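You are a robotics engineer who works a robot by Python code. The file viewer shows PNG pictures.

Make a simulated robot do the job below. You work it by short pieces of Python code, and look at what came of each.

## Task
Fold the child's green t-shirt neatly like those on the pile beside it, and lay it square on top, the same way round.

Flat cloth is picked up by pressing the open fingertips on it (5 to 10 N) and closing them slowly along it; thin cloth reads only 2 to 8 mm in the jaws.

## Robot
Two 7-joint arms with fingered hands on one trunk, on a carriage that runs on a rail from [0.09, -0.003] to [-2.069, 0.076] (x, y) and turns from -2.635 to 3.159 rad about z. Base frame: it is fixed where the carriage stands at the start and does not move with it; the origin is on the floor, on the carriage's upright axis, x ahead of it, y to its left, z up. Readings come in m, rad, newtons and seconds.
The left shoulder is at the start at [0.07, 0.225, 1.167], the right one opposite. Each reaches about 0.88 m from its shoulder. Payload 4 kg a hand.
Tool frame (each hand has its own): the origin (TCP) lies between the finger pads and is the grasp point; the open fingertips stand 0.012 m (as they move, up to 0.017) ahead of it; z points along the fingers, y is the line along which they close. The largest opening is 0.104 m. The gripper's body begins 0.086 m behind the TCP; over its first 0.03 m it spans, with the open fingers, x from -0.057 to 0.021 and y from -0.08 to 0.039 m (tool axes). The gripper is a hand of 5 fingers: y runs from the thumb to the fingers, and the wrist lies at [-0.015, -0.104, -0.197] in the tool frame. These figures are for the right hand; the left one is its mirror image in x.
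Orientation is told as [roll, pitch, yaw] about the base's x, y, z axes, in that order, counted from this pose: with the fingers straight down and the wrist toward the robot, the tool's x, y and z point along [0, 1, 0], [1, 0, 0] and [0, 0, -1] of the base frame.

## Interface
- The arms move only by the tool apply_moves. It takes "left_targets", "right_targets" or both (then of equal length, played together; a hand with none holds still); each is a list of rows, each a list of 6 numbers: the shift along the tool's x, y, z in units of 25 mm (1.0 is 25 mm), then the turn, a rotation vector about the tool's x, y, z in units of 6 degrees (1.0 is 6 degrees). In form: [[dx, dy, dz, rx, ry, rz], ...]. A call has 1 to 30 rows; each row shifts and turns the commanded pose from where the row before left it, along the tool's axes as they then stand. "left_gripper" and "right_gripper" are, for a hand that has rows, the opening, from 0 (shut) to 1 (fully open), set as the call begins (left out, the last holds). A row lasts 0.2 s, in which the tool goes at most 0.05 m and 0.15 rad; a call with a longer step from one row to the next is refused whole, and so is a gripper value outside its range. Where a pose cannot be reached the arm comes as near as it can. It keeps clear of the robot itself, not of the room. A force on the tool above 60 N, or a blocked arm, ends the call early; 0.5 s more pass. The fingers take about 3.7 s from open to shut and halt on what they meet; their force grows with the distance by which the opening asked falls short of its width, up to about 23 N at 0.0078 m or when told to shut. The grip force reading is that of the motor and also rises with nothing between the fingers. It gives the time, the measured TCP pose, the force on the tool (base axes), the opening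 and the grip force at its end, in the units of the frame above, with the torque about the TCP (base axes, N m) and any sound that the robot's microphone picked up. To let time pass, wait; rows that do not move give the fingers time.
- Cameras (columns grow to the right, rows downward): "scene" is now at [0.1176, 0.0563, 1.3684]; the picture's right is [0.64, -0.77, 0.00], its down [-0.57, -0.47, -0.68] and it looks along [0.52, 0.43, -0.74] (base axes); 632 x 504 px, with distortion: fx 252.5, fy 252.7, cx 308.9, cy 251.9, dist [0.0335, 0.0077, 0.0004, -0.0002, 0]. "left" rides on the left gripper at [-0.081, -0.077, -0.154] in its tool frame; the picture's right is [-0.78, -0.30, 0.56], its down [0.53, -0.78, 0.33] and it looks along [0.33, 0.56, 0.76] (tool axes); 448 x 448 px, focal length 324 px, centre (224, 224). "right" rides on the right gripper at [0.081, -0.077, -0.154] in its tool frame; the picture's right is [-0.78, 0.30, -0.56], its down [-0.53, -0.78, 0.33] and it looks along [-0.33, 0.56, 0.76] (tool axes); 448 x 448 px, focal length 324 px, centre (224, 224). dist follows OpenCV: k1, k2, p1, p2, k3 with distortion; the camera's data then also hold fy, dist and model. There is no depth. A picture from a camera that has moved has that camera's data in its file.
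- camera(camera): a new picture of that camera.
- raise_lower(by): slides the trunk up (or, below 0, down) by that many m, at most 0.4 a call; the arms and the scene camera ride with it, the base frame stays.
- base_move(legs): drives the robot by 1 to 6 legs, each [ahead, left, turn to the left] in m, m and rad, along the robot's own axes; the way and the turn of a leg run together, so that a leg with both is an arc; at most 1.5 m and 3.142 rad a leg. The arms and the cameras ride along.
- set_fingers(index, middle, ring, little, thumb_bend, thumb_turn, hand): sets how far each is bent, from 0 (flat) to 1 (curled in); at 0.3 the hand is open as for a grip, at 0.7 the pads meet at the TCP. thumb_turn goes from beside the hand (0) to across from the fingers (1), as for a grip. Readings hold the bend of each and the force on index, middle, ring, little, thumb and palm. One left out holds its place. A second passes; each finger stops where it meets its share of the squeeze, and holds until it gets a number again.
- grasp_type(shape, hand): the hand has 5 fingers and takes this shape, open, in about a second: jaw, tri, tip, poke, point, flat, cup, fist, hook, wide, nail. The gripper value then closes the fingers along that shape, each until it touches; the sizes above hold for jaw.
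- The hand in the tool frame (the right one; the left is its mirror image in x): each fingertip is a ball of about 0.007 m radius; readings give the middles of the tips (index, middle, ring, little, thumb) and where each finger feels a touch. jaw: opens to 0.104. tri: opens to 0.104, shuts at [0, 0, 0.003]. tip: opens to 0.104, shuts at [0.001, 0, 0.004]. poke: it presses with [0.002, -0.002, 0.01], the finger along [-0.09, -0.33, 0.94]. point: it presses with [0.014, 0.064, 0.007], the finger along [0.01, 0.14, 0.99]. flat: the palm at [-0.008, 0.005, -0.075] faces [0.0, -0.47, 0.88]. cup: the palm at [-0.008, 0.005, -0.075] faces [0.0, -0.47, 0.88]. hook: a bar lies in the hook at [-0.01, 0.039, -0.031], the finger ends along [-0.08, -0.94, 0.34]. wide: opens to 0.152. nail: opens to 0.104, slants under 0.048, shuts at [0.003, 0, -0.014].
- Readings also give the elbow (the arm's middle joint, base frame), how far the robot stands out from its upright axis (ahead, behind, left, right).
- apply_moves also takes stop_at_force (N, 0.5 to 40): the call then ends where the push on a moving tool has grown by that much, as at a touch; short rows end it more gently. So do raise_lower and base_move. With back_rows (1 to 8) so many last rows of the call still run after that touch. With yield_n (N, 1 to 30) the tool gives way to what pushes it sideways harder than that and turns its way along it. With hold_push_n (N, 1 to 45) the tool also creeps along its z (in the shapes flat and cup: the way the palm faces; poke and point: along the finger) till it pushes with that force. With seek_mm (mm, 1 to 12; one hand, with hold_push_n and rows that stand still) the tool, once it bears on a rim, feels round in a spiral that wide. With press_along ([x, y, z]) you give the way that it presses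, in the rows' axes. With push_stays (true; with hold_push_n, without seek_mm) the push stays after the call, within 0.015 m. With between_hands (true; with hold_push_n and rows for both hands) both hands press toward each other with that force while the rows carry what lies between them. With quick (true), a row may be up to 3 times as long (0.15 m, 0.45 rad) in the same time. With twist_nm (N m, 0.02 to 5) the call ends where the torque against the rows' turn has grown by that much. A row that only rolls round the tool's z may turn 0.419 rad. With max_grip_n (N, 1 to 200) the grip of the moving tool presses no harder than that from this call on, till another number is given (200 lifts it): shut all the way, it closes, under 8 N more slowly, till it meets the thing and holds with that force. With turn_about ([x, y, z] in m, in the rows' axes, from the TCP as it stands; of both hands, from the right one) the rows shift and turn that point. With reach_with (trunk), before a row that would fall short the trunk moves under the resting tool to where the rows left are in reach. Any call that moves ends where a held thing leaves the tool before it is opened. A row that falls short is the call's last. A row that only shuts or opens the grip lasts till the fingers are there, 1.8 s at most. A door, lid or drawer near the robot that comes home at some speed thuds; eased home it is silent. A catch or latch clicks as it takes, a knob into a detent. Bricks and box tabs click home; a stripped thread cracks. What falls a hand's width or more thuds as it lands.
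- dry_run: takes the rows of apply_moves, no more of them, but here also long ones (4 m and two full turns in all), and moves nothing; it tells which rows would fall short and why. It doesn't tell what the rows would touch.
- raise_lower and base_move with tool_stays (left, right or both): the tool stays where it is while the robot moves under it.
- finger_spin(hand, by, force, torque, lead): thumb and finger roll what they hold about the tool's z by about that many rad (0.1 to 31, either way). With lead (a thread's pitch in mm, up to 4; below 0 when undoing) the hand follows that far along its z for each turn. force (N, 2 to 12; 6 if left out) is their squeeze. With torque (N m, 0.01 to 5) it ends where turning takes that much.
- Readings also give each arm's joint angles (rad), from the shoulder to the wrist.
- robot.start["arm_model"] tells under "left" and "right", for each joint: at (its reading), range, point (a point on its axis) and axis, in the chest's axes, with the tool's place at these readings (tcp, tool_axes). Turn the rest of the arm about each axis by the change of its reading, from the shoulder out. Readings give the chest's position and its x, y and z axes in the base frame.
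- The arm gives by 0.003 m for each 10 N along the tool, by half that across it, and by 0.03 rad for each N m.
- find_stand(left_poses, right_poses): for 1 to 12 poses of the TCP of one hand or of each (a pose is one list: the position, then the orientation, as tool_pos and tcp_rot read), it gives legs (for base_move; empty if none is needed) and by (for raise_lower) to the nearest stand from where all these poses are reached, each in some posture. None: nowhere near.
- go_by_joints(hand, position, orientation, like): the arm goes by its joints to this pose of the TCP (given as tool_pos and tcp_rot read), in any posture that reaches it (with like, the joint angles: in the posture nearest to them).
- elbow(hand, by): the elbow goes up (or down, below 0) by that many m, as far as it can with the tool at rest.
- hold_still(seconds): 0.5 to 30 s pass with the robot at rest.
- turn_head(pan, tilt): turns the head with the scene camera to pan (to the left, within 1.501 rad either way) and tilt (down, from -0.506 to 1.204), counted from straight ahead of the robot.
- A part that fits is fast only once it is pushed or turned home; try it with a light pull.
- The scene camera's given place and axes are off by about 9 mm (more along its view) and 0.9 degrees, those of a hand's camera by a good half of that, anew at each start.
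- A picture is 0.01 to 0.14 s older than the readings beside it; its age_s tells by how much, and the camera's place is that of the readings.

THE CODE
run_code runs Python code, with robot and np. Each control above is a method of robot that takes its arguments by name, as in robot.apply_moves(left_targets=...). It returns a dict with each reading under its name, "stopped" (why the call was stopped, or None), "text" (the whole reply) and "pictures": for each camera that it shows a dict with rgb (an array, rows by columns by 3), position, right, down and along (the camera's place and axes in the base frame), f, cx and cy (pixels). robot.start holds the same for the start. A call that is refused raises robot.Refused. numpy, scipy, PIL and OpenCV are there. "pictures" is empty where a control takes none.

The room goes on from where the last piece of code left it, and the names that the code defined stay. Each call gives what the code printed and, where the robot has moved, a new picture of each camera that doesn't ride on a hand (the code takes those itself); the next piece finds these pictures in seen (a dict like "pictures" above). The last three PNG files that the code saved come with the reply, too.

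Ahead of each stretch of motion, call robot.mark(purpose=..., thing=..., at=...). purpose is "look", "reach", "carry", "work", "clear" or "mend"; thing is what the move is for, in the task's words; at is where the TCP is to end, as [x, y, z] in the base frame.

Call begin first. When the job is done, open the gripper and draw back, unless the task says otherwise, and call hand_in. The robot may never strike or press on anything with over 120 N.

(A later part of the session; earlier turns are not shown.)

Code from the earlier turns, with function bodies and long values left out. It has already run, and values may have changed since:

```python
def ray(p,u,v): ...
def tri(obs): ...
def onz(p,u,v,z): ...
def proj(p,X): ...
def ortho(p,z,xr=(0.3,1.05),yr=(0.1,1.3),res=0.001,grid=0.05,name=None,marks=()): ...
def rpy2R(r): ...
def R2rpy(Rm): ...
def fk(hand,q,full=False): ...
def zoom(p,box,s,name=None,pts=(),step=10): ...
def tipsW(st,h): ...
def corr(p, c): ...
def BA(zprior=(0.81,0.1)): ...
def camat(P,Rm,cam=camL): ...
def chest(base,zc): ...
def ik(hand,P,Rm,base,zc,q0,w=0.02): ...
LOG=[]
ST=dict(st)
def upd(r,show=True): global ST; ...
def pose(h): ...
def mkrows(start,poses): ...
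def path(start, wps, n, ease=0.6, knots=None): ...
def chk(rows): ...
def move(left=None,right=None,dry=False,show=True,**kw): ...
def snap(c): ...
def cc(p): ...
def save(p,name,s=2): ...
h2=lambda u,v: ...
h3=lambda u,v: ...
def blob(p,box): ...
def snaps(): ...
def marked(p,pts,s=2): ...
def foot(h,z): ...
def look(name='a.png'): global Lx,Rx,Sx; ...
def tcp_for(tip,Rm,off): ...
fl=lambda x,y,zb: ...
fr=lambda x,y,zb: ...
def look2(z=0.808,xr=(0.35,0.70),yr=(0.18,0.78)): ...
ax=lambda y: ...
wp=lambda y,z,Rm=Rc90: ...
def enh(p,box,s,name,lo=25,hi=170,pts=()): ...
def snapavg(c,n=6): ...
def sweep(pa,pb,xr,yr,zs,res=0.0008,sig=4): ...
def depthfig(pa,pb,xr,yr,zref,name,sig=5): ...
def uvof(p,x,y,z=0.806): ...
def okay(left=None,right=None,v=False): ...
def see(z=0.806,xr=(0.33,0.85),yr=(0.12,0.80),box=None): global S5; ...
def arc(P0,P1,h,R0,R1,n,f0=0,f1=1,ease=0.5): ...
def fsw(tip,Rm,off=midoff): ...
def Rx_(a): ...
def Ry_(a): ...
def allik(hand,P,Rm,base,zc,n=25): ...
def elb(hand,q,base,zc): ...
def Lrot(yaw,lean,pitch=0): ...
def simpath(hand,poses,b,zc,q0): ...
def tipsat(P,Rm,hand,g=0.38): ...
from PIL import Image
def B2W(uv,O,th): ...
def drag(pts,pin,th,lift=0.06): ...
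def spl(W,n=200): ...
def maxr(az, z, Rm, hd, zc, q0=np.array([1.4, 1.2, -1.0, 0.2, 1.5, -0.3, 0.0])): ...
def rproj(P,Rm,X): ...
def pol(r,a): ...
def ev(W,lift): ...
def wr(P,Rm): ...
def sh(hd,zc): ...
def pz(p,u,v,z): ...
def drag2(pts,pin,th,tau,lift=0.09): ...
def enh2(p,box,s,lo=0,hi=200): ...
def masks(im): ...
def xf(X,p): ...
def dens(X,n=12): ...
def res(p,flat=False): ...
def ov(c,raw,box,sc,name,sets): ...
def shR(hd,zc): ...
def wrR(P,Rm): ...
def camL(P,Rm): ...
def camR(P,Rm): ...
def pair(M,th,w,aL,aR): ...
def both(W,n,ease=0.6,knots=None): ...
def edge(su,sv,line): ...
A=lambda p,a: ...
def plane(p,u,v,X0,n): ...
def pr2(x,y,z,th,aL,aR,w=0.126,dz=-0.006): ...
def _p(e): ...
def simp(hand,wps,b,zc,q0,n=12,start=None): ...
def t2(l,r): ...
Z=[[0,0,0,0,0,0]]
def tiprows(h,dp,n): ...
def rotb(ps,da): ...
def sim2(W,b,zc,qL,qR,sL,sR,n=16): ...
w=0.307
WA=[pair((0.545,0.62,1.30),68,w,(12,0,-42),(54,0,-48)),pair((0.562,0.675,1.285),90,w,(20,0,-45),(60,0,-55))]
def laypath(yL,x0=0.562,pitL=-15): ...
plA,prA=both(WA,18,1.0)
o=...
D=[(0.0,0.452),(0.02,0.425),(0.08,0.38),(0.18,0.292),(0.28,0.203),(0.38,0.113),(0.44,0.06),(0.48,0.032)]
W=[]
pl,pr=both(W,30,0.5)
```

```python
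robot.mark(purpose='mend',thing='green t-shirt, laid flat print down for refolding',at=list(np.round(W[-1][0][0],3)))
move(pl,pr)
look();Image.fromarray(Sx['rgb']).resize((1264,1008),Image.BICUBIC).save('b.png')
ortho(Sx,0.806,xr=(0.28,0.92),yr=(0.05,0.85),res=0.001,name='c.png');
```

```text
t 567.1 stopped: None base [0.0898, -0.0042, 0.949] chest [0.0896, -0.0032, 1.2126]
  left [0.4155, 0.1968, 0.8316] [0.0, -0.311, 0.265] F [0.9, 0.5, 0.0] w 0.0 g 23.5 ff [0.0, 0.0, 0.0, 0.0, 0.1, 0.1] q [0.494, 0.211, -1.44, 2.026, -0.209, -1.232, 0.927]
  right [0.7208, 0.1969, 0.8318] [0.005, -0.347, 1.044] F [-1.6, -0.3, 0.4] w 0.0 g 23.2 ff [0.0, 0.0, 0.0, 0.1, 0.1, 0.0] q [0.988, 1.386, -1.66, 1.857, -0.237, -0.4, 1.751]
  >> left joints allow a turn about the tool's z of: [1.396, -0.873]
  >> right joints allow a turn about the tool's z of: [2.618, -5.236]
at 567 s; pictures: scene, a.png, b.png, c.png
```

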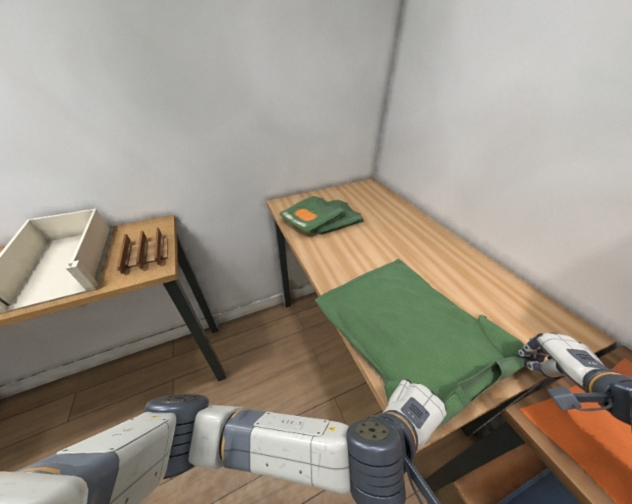

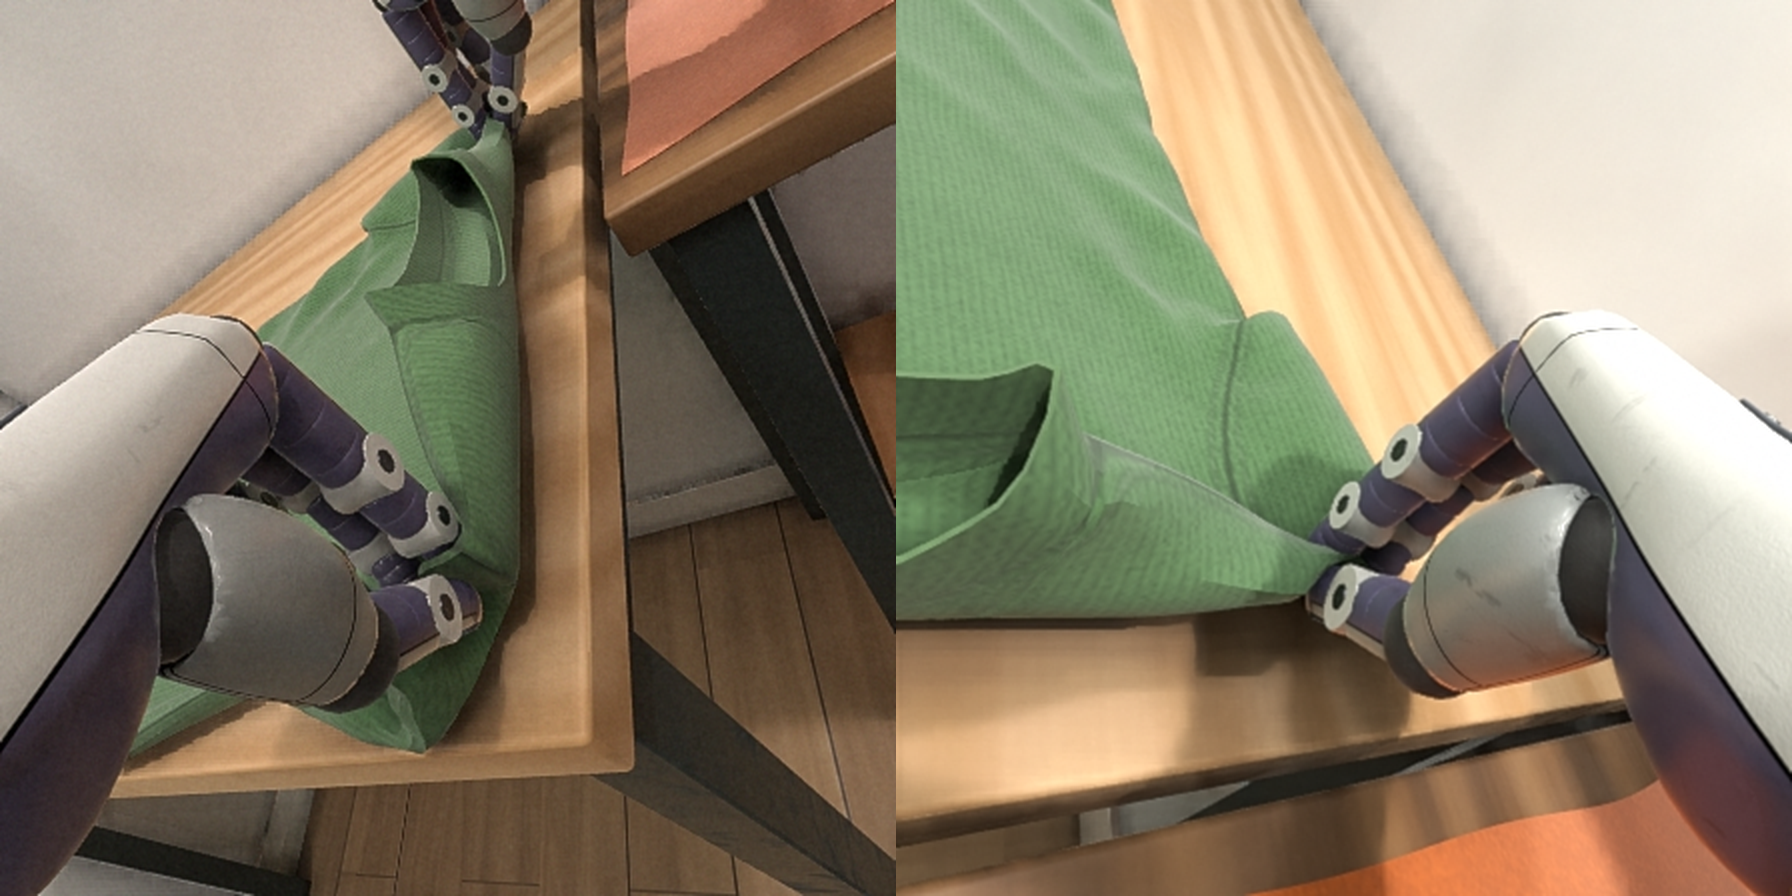

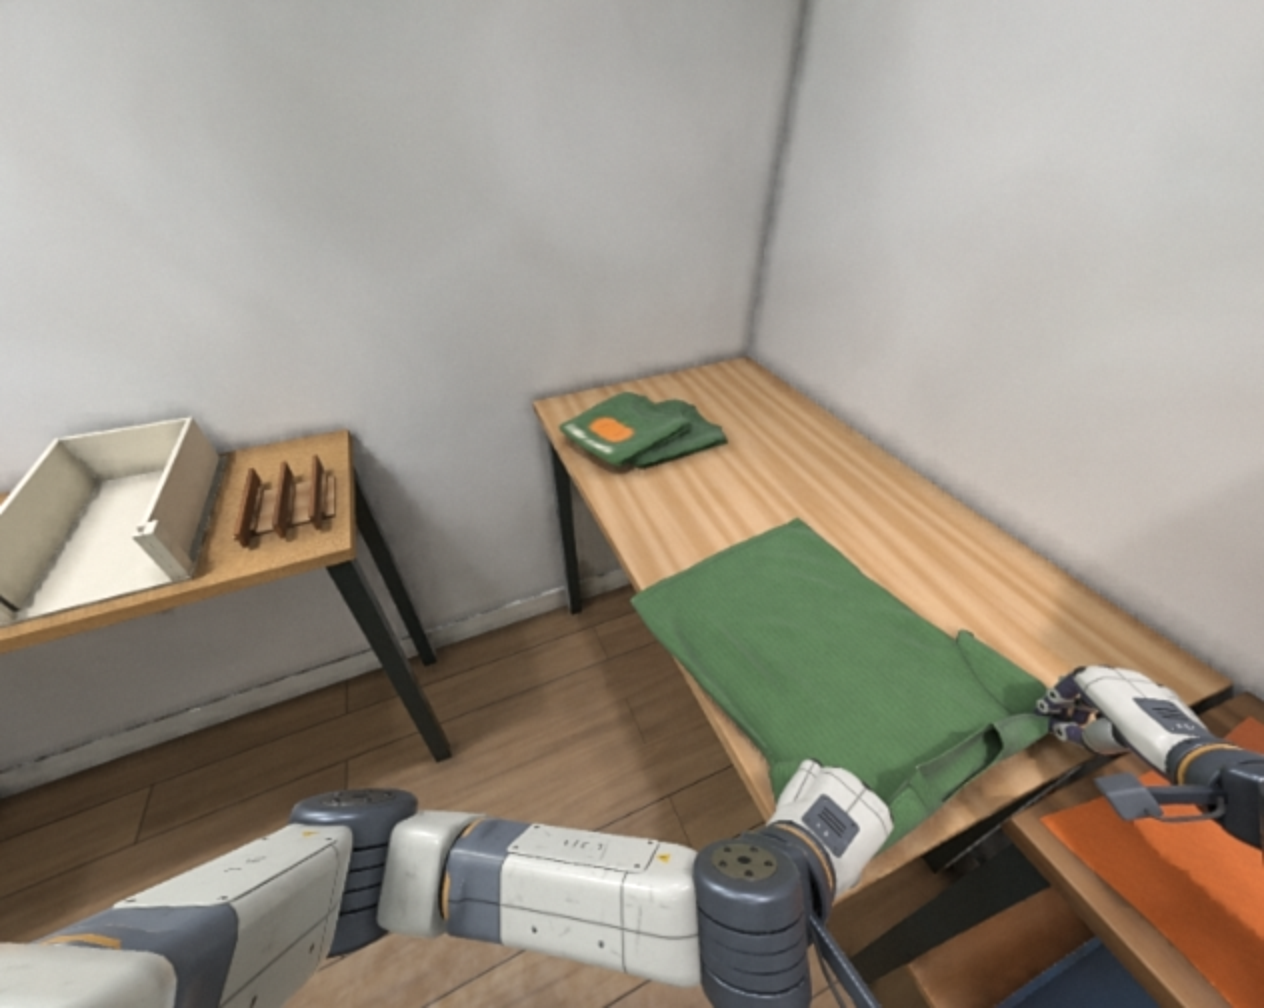

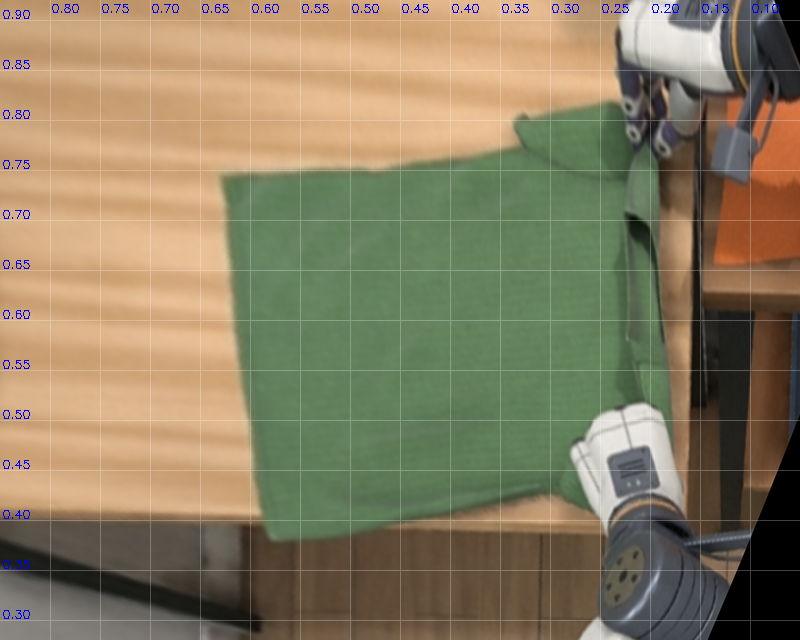

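```python
print(pz(Lx,585/2,742/2,0.801),pz(Lx,120/2,775/2,0.801))
a=A((0.416,0.192,0.823),(18,22,-14));b_=A((0.721,0.192,0.823),(64,0,-42))
pl=path(pose('left'),[a],6,0.6);pr=path(pose('right'),[b_],6,0.6)
okay(pl,pr,True)
print(wr(*a),wrR(*b_),camL(*a),camR(*b_))
```

```text
[0.3737 0.1716 0.801 ] [0.3844 0.4104 0.801 ]
    ok
[0.2896 0.1002 0.9825] [ 0.6428 -0.0025  0.8998] [0.3479 0.0394 0.9139] [0.5779 0.0835 0.8859]
at 567 s; pictures: scene
```

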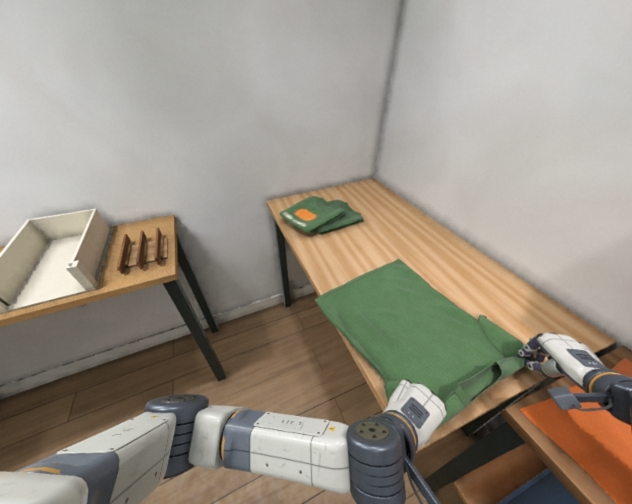

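```python
robot.mark(purpose='clear',thing='green t-shirt',at=[0.41,0.23,0.92])
move(pl,pr,show=False)
PL,RL=pose('left');PR,RR=pose('right')
pl=[(PL,RL)]*4+path((PL,RL),[A((0.413,0.185,0.86),(16,18,-12)),A((0.42,0.26,0.93),(0,0,-10))],10,0.6)
pr=[(PR,RR)]*4+path((PR,RR),[A((0.715,0.178,0.85),(63,0,-38)),A((0.70,0.24,0.93),(50,0,-18))],10,0.6)
if okay(pl,pr,True):
    move(pl,pr,left_gripper=0.36,right_gripper=0.36)
    look();ortho(Sx,0.806,xr=(0.28,0.92),yr=(0.05,0.85),res=0.001,name='c.png');
```

```text
ok
t 573.9 stopped: None base [0.0898, -0.0042, 0.949] chest [0.0897, -0.0036, 1.2124]
  left [0.4197, 0.2609, 0.9297] [0.0, -0.171, 0.004] F [-0.1, 0.2, -0.1] w 0.0378 g 0.1 ff [0.0, 0.0, 0.1, 0.0, 0.0, 0.0] q [0.684, 0.229, -1.091, 2.1, 0.468, -1.354, 0.438]
  right [0.7, 0.2399, 0.9301] [-0.002, -0.318, 0.878] F [-1.0, -0.4, 0.3] w 0.0374 g 0.0 ff [0.2, 0.0, 0.1, 0.1, 0.0, 0.0] q [1.051, 1.356, -1.412, 2.073, 0.335, -0.815, 1.326]
  >> left joints allow a turn about the tool's z of: [3.665, -1.047]
  >> right joints allow a turn about the tool's z of: [2.094, -0.524]
at 574 s; pictures: scene, a.png, c.png
```

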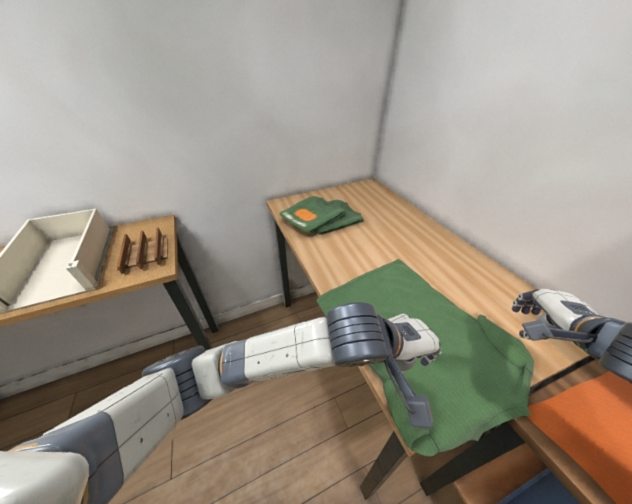

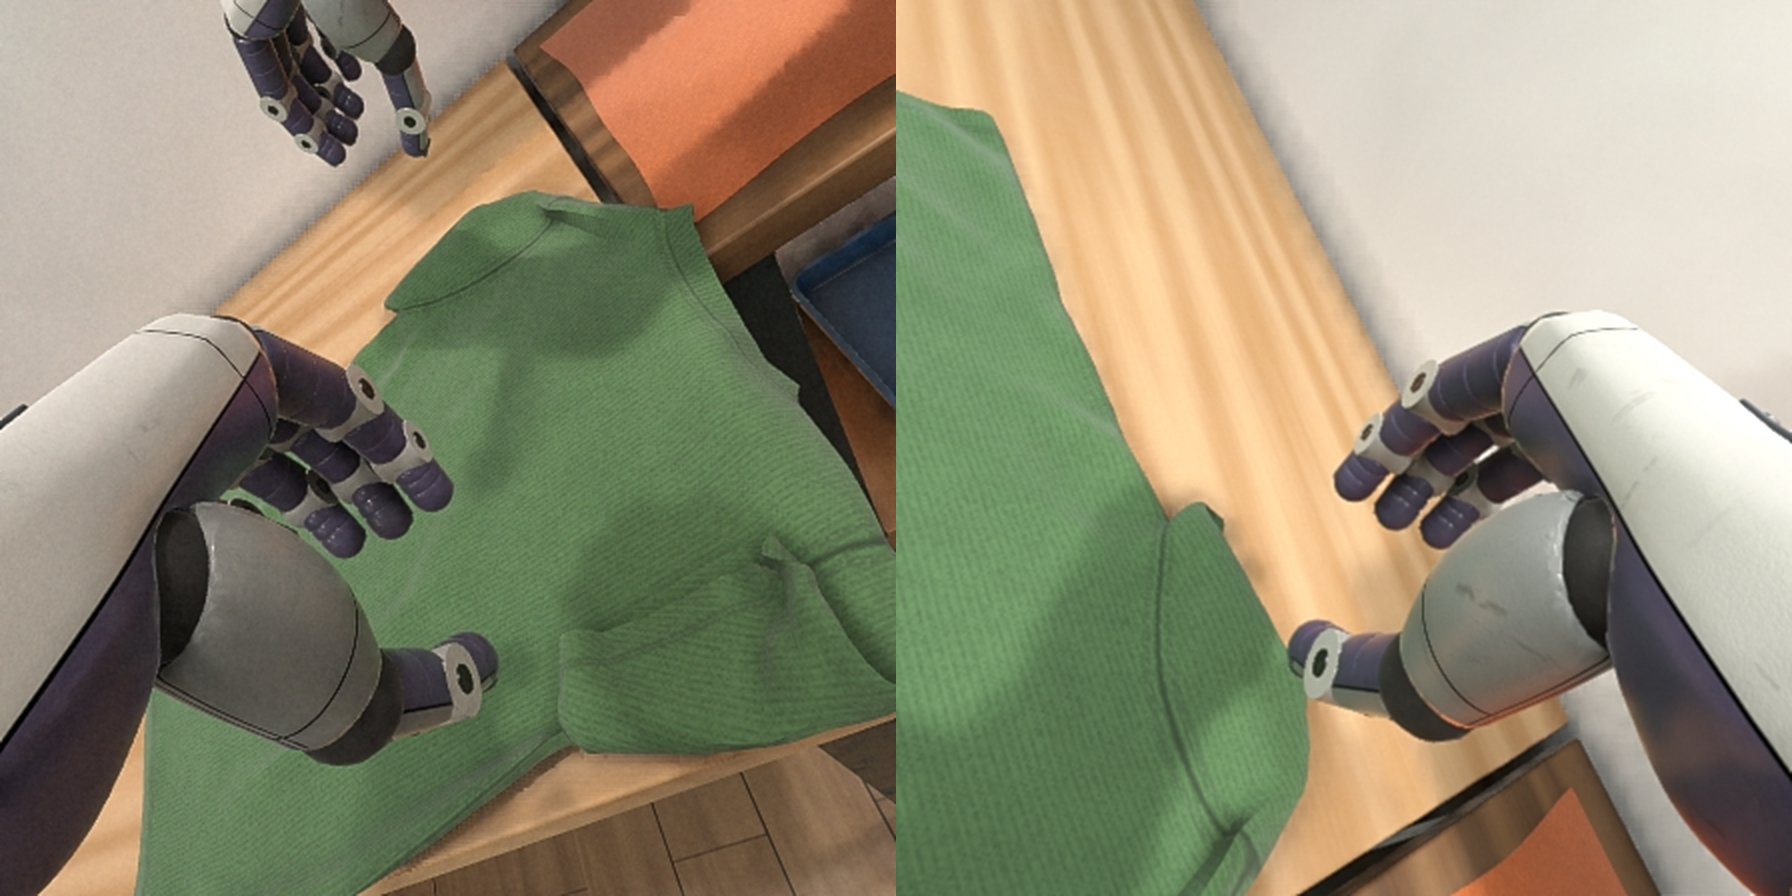

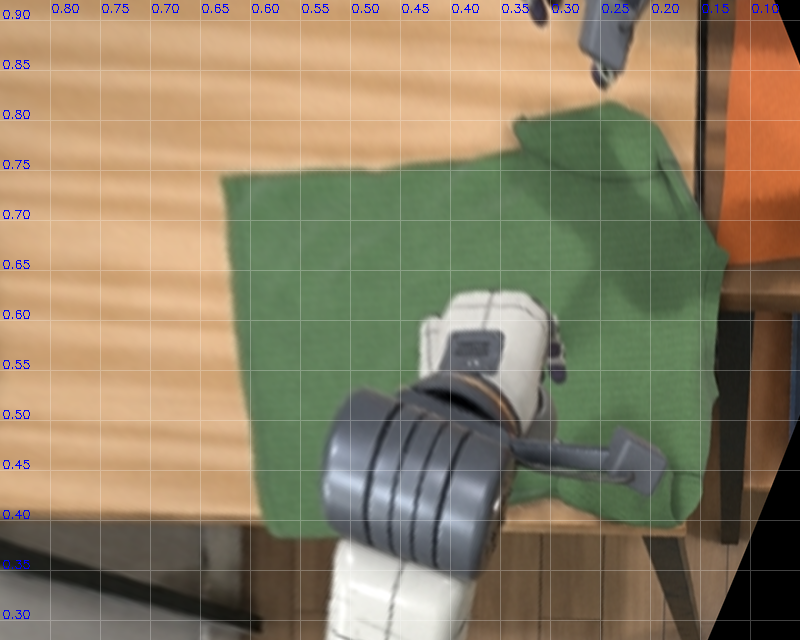

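```python
robot.mark(purpose='reach',thing="green t-shirt, far sleeve and far hem corner",at=[0.70,0.60,0.83])
r=robot.base_move(legs=[[0,0,-0.65]],tool_stays='both');LOG.append(r);upd(r)
r=robot.raise_lower(by=-0.125,tool_stays='both');LOG.append(r);upd(r)
look();ortho(Sx,0.806,xr=(0.28,0.92),yr=(0.05,0.85),res=0.001,name='c.png');
```

```text
t 578.2 stopped: None base [0.0888, -0.0033, 0.469] chest [0.0897, -0.0033, 1.2117]
  left [0.4188, 0.2626, 0.9299] [-0.002, -0.176, 0.009] F [0.1, 0.0, -0.1] w 0.0378 g 0.1 ff [0.0, 0.1, 0.0, 0.1, 0.0, 0.0] q [0.431, 0.721, -0.817, 2.464, 0.354, -1.412, 0.717]
  right [0.6993, 0.243, 0.9295] [-0.005, -0.314, 0.88] F [-0.9, -0.1, 0.5] w 0.0374 g 0.1 ff [0.0, 0.0, 0.0, 0.1, 0.1, 0.0] q [1.215, 0.604, -1.466, 1.677, 0.51, -0.819, 0.99]
  >> cut short: leg 1
t 579.5 stopped: None base [0.0888, -0.0033, 0.469] chest [0.0896, -0.0033, 1.1738]
  left [0.4186, 0.2624, 0.9308] [-0.002, -0.176, 0.009] F [0.2, 0.1, -0.1] w 0.0378 g 0.1 ff [0.1, 0.0, 0.1, 0.0, 0.0, 0.0] q [0.529, 0.689, -0.771, 2.508, 0.461, -1.536, 0.728]
  right [0.6991, 0.2433, 0.9308] [-0.005, -0.316, 0.88] F [-1.1, -0.1, 0.7] w 0.0374 g 0.0 ff [0.0, 0.0, 0.1, 0.1, 0.0, 0.1] q [1.286, 0.616, -1.452, 1.716, 0.595, -0.871, 0.96]
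  >> left hand out of reach, approached as far as the arm can: row 1
at 580 s; pictures: scene, a.png, c.png
```

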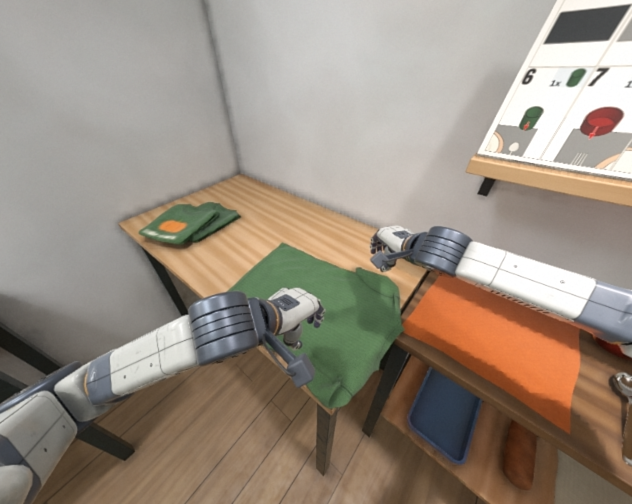

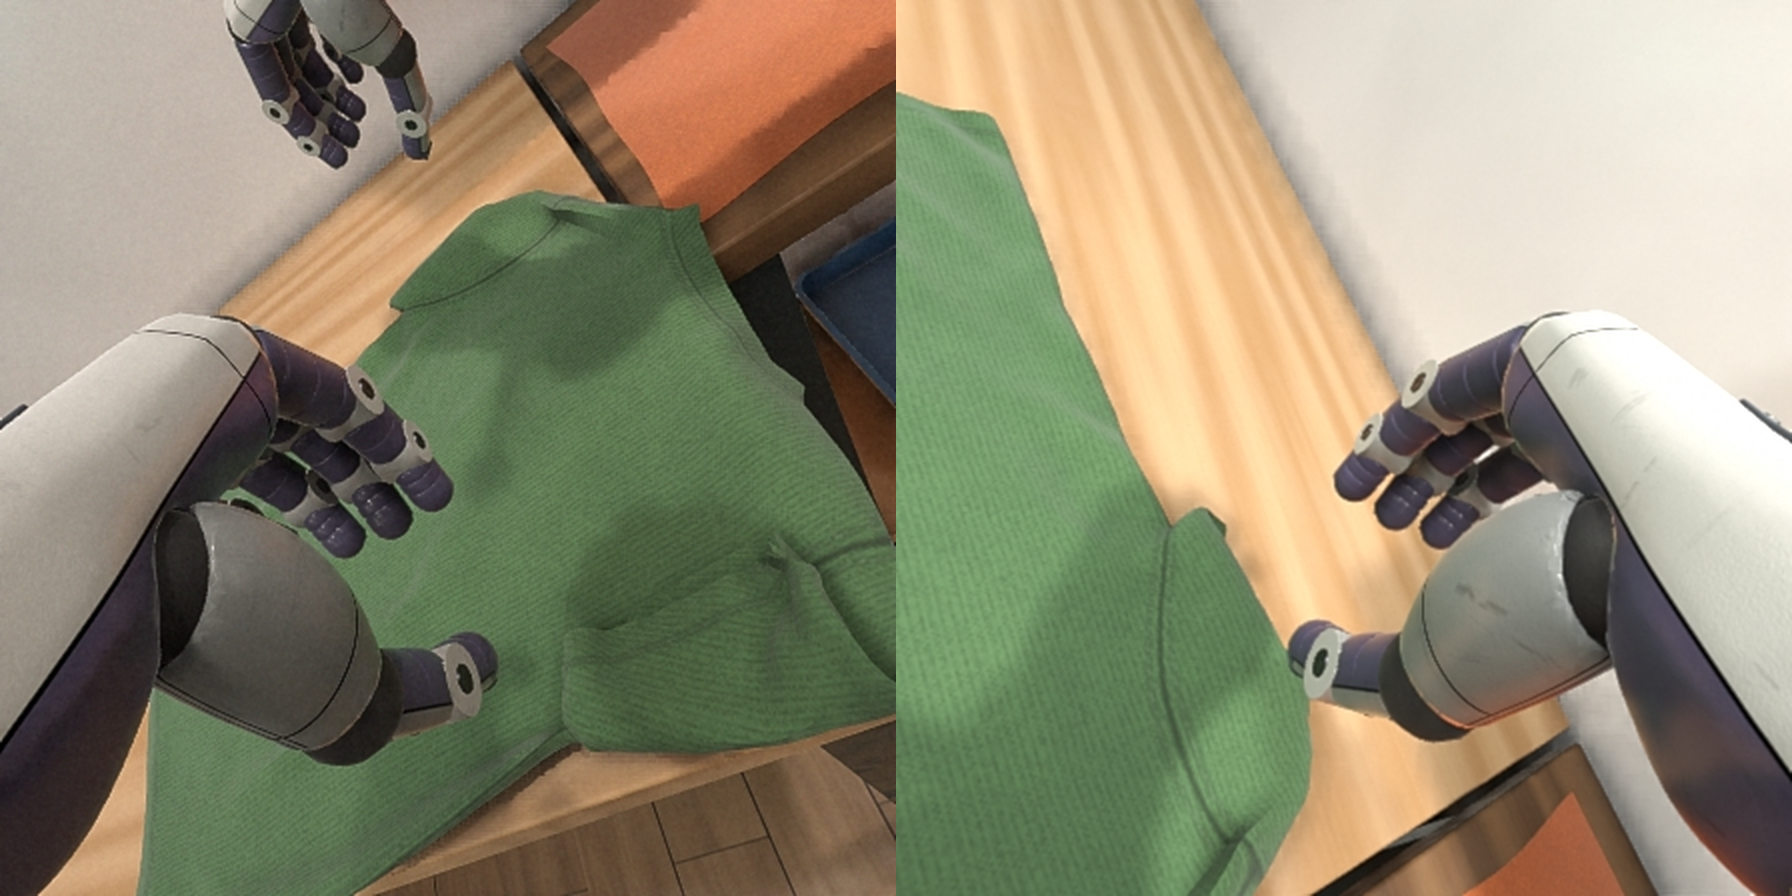

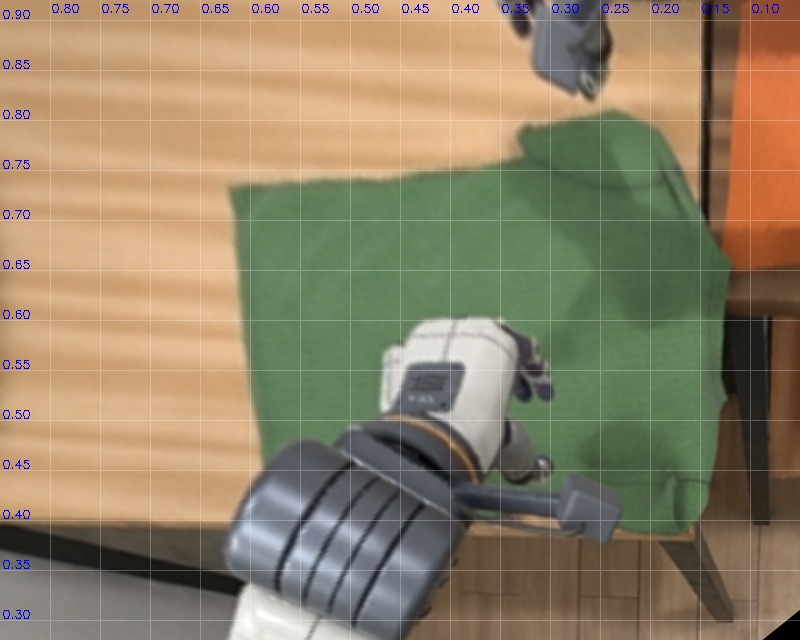

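```python
for n,u,v,z in [('farhem',993,113,0.805),('armpitF',1170,525,0.807),('slv_low',1205,508,0.815),('slv_out',1312,770,0.81),('seamTop',1235,843,0.812),('edge mid',1065,305,0.805)]:
    print(n,np.round(pz(Rx,(u-896)/2,v/2,z),3))
for n,u,v,z in [('neckF',698,206,0.80),('neckN',804,385,0.80),('armpitF',400,310,0.807),('seamTopF',558,212,0.812),('slv_out',537,191,0.81),('armpitN',565,735,0.807),('cuffNlow',566,630,0.812),('tuft',775,550,0.815),('edgeN',360,893,0.805),('hem',150,720,0.805),('hem2',140,890,0.805),('seamN',890,545,0.81)]:
    print(n,np.round(pz(Lx,u/2,v/2,z),3))
print(tri([(Lx,400/2,310/2),(Rx,(1170-896)/2,525/2)]),tri([(Lx,558/2,212/2),(Rx,(1235-896)/2,843/2)]))
a=ortho(Lx,0.806,xr=(0.33,0.85),yr=(0.08,0.7),res=0.0007,grid=0.05);b_=ortho(Rx,0.806,xr=(0.33,0.85),yr=(0.08,0.7),res=0.0007,grid=0.05)
Image.fromarray(np.hstack([a,b_])).save('a.png')
```

```text
farhem [0.717 0.625 0.805]
armpitF [0.739 0.323 0.807]
slv_low [0.756 0.327 0.815]
slv_out [0.764 0.196 0.81 ]
seamTop [0.715 0.186 0.812]
edge mid [0.723 0.463 0.805]
neckF [0.647 0.12  0.8  ]
neckN [0.502 0.14  0.8  ]
armpitF [0.751 0.327 0.807]
seamTopF [0.715 0.187 0.812]
slv_out [0.757 0.192 0.81 ]
armpitN [0.406 0.298 0.807]
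cuffNlow [0.444 0.28  0.812]
tuft [0.433 0.188 0.815]
edgeN [0.38  0.42  0.805]
hem [0.531 0.605 0.805]
hem2 [0.425 0.593 0.805]
seamN [0.418 0.154 0.81 ]
(array([0.7301, 0.3189, 0.819 ]), [np.float64(0.001634498338297293), np.float64(0.0016344983382973045)]) (array([0.715 , 0.1867, 0.8121]), [np.float64(0.0005299508698890745), np.float64(0.0005299508698890744)])
at 580 s; pictures: a.png
```

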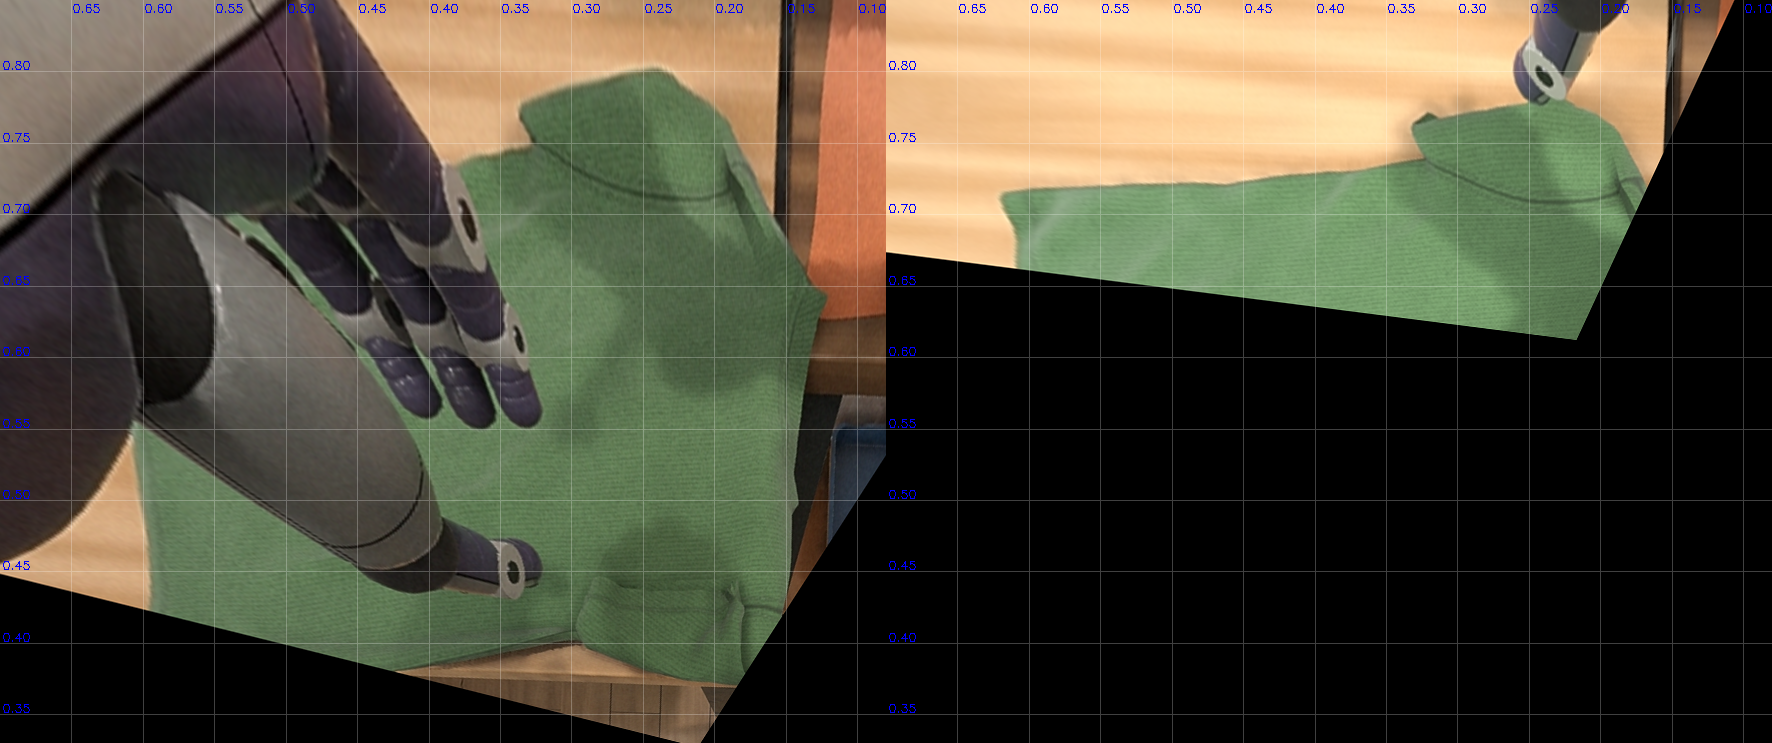

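```python
pl=path(pose('left'),[A((0.53,0.42,0.935),(2,0,-9)),A((0.665,0.575,0.885),(4,0,-8))],13,0.6)
pr=path(pose('right'),[A((0.745,0.255,0.885),(12,0,-8))],13,0.6)
if okay(pl,pr,True):
    robot.mark(purpose='reach',thing="green t-shirt, far sleeve and far hem corner",at=[0.703,0.595,0.82])
    move(pl,pr,left_gripper=0.35,right_gripper=0.38,show=False)
    r=robot.base_move(legs=[[0,0,-0.2]],tool_stays='both');LOG.append(r);upd(r,False)
    r=robot.raise_lower(by=-0.07,tool_stays='both');LOG.append(r);upd(r)
    look();ortho(Sx,0.806,xr=(0.28,0.92),yr=(0.05,0.85),res=0.001,name='c.png');
```

```text
ok
t 586.8 stopped: None base [0.0914, -0.0004, 0.268] chest [0.0896, -0.0033, 1.1047]
  left [0.6662, 0.5743, 0.8854] [0.0, -0.136, 0.068] F [-0.2, 0.2, -0.1] w 0.0373 g 0.0 ff [0.1, 0.0, 0.1, 0.0, 0.0, 0.1] q [0.942, 0.812, -0.548, 1.243, 1.04, -1.11, -0.089]
  right [0.7457, 0.2531, 0.885] [0.0, -0.136, 0.208] F [-0.9, 0.4, 0.4] w 0.0387 g 0.0 ff [0.1, 0.0, 0.0, 0.1, 0.1, 0.0] q [1.374, 0.0, -1.367, 1.121, 0.585, -1.346, 1.196]
at 587 s; pictures: scene, a.png, c.png
```

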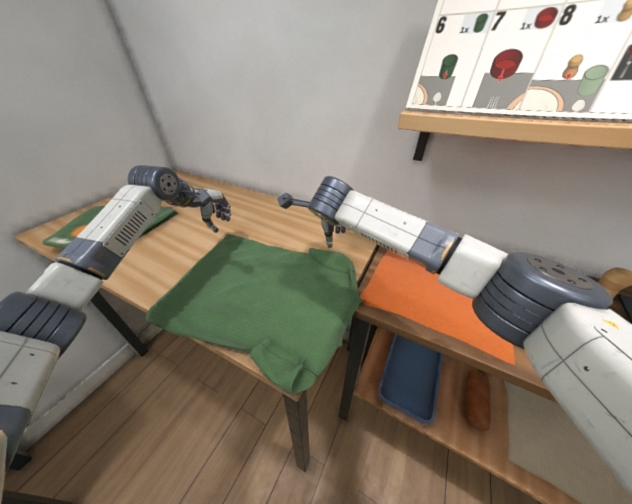

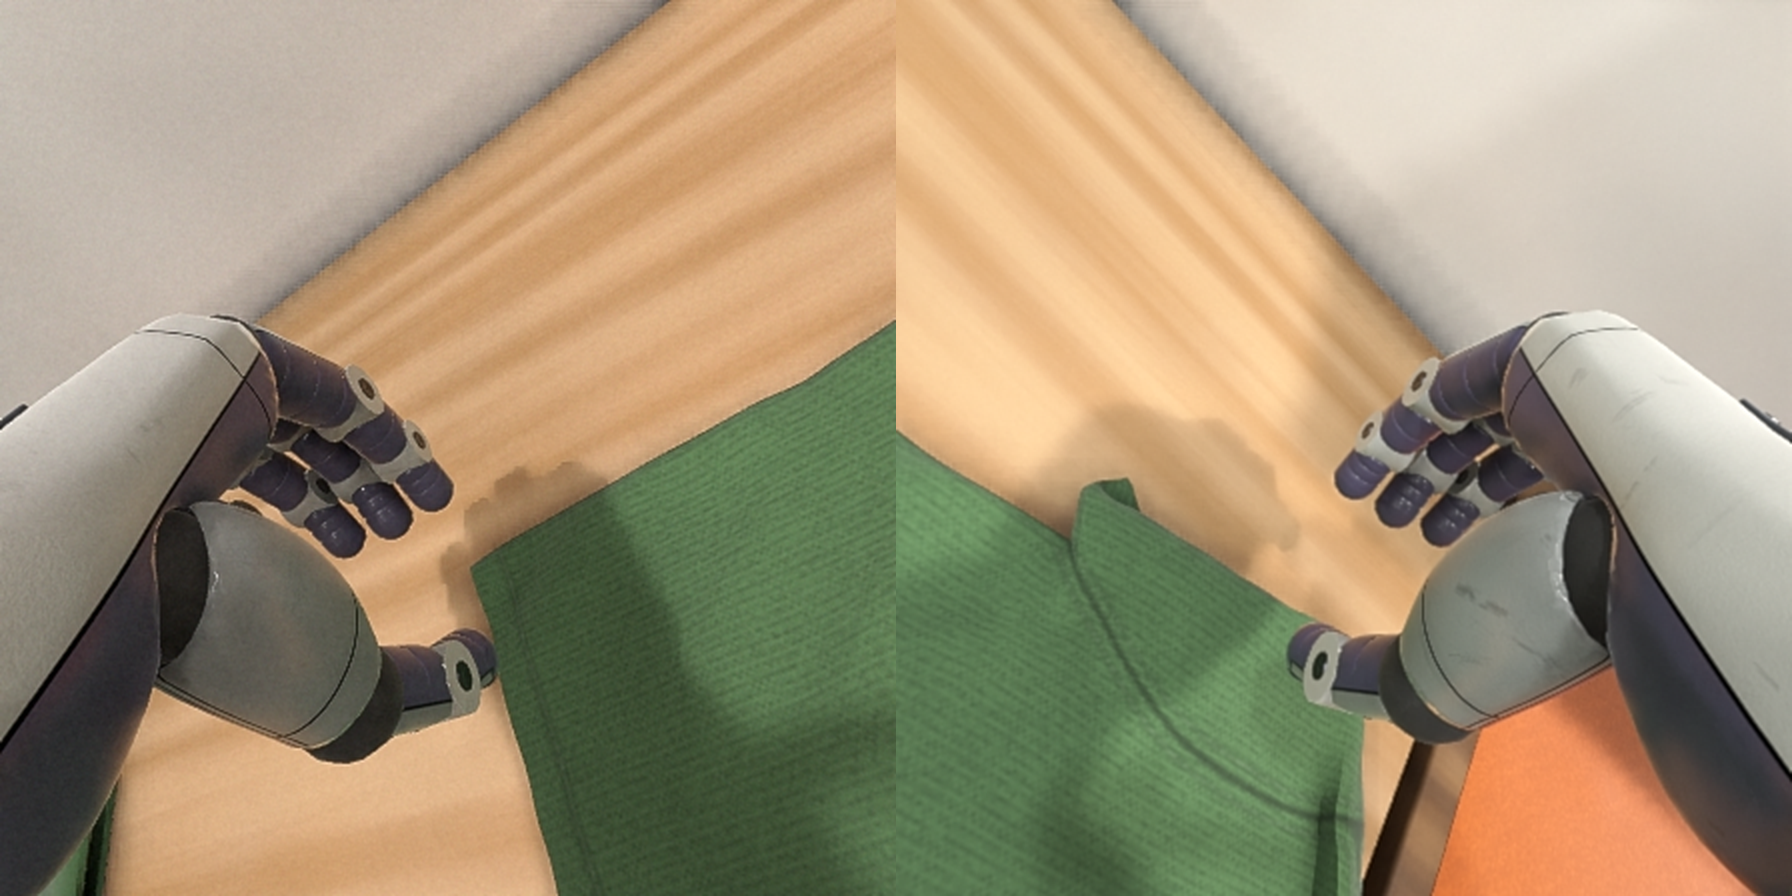

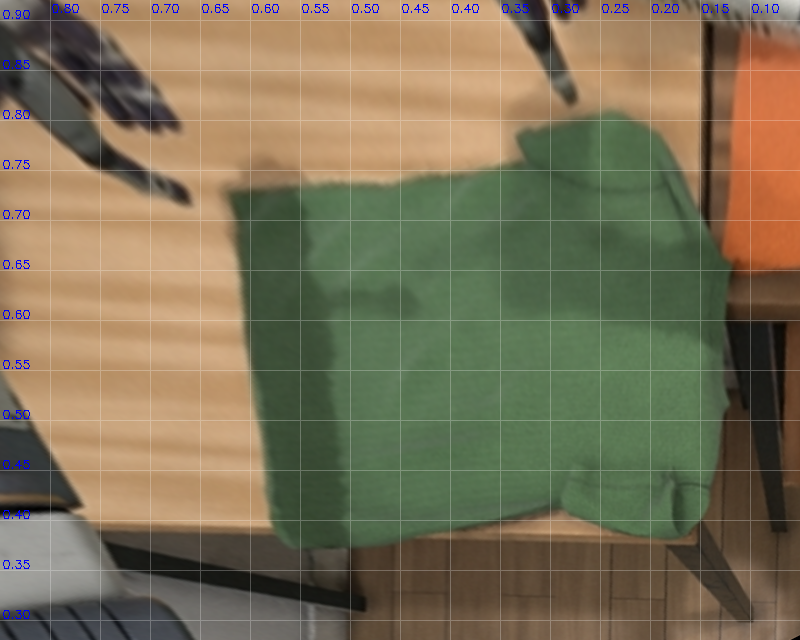

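```python
print(np.round(pz(Lx,472/2,568/2,0.805),3),np.round(pz(Lx,610/2,487/2,0.805),3),np.round(pz(Lx,555/2,890/2,0.805),3))
for u,v in [(1085,488),(1128,478),(1140,512),(1225,565),(1310,620),(1362,720),(1160,720),(1330,815)]:
    print((u,v),[np.round(pz(Rx,(u-896)/2,v/2,z),3)[:2] for z in (0.805,0.815,0.825)])
```

```text
[0.712 0.612 0.805] [0.717 0.542 0.805] [0.592 0.606 0.805]
(1085, 488) [array([0.758, 0.325]), array([0.752, 0.324]), array([0.747, 0.324])]
(1128, 478) [array([0.773, 0.316]), array([0.766, 0.316]), array([0.76 , 0.316])]
(1140, 512) [array([0.765, 0.304]), array([0.759, 0.305]), array([0.753, 0.305])]
(1225, 565) [array([0.771, 0.266]), array([0.765, 0.268]), array([0.759, 0.27 ])]
(1310, 620) [array([0.778, 0.223]), array([0.771, 0.227]), array([0.765, 0.231])]
(1362, 720) [array([0.758, 0.182]), array([0.752, 0.188]), array([0.747, 0.194])]
(1160, 720) [array([0.71 , 0.254]), array([0.707, 0.256]), array([0.703, 0.259])]
(1330, 815) [array([0.72, 0.18]), array([0.716, 0.186]), array([0.713, 0.192])]
at 587 s; pictures: none, as the robot has not moved
```

```python
tl=A((0.700,0.588,0.817),(4,0,1.5));tr=A((0.752,0.253,0.819),(8,0,3))
pl=path(pose('left'),[A((0.697,0.587,0.845),(4,0,0)),tl],9,0.6);pr=path(pose('right'),[A((0.752,0.253,0.848),(9,0,1)),tr],9,0.6)
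def press_pinch(hands,n1=5,n2=10,F=6.5):
    k1={h+'_targets':Z*n1 for h in hands};r=robot.apply_moves(**k1,hold_push_n=F);LOG.append(r);upd(r)
    k2={h+'_targets':Z*n2 for h in hands};k2.update({h+'_gripper':0 for h in hands})
    r=robot.apply_moves(**k2,hold_push_n=F);LOG.append(r);upd(r)
if okay(pl,pr,True):
    move(pl,pr)
    press_pinch(['left','right'])
    look()
```

```text
ok
t 589.0 stopped: None base [0.0914, -0.0004, 0.268] chest [0.0896, -0.0032, 1.1042]
  left [0.6995, 0.5877, 0.8165] [-0.002, 0.026, 0.066] F [0.2, 0.4, -0.1] w 0.0373 g 0.0 ff [0.0, 0.0, 0.1, 0.1, 0.0, 0.0] q [1.096, 0.607, -0.632, 0.78, 1.009, -1.105, -0.295]
  right [0.7512, 0.2534, 0.8178] [-0.005, 0.052, 0.145] F [-1.0, 0.4, 0.7] w 0.0387 g 0.0 ff [0.0, 0.1, 0.0, 0.1, 0.1, 0.0] q [1.37, -0.108, -1.461, 0.806, 0.803, -1.244, 1.129]
  >> left joints allow a turn about the tool's z of: [0.349, -1.571]
  >> right joints allow a turn about the tool's z of: [0.349, -1.222]
t 590.4 stopped: None base [0.0914, -0.0004, 0.268] chest [0.0882, -0.0041, 1.1042]
  left [0.6994, 0.5878, 0.8129] [-0.002, 0.021, 0.068] F [0.7, 0.6, 5.3] w 0.0374 g 0.1 ff [2.2, 0.0, 0.0, 0.0, 0.0, 0.0] q [1.091, 0.604, -0.63, 0.768, 1.009, -1.089, -0.3]
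  right [0.751, 0.2527, 0.8135] [-0.004, 0.051, 0.143] F [-0.6, 0.9, 6.0] w 0.0389 g 0.0 ff [1.2, 0.0, 0.0, 0.0, 0.0, 0.0] q [1.36, -0.112, -1.461, 0.798, 0.796, -1.236, 1.131]
  >> left joints allow a turn about the tool's z of: [0.349, -1.571]
  >> right joints allow a turn about the tool's z of: [0.349, -1.222]
t 594.4 stopped: None base [0.0914, -0.0004, 0.268] chest [0.0879, -0.0044, 1.1041]
  left [0.6991, 0.5879, 0.8128] [-0.002, 0.023, 0.068] F [-1.6, 0.1, 6.6] w 0.0 g 23.4 ff [0.0, 0.0, 0.1, 0.0, 0.0, 0.1] q [1.093, 0.602, -0.628, 0.764, 1.009, -1.091, -0.304]
  right [0.7504, 0.2521, 0.8145] [-0.003, 0.051, 0.145] F [-1.2, 0.1, 6.1] w 0.0 g 22.9 ff [0.0, 0.0, 0.0, 0.1, 0.0, 0.1] q [1.361, -0.11, -1.459, 0.803, 0.794, -1.237, 1.131]
  >> left joints allow a turn about the tool's z of: [0.349, -1.571]
  >> right joints allow a turn about the tool's z of: [0.349, -1.222]
at 594 s; pictures: scene, a.png
```

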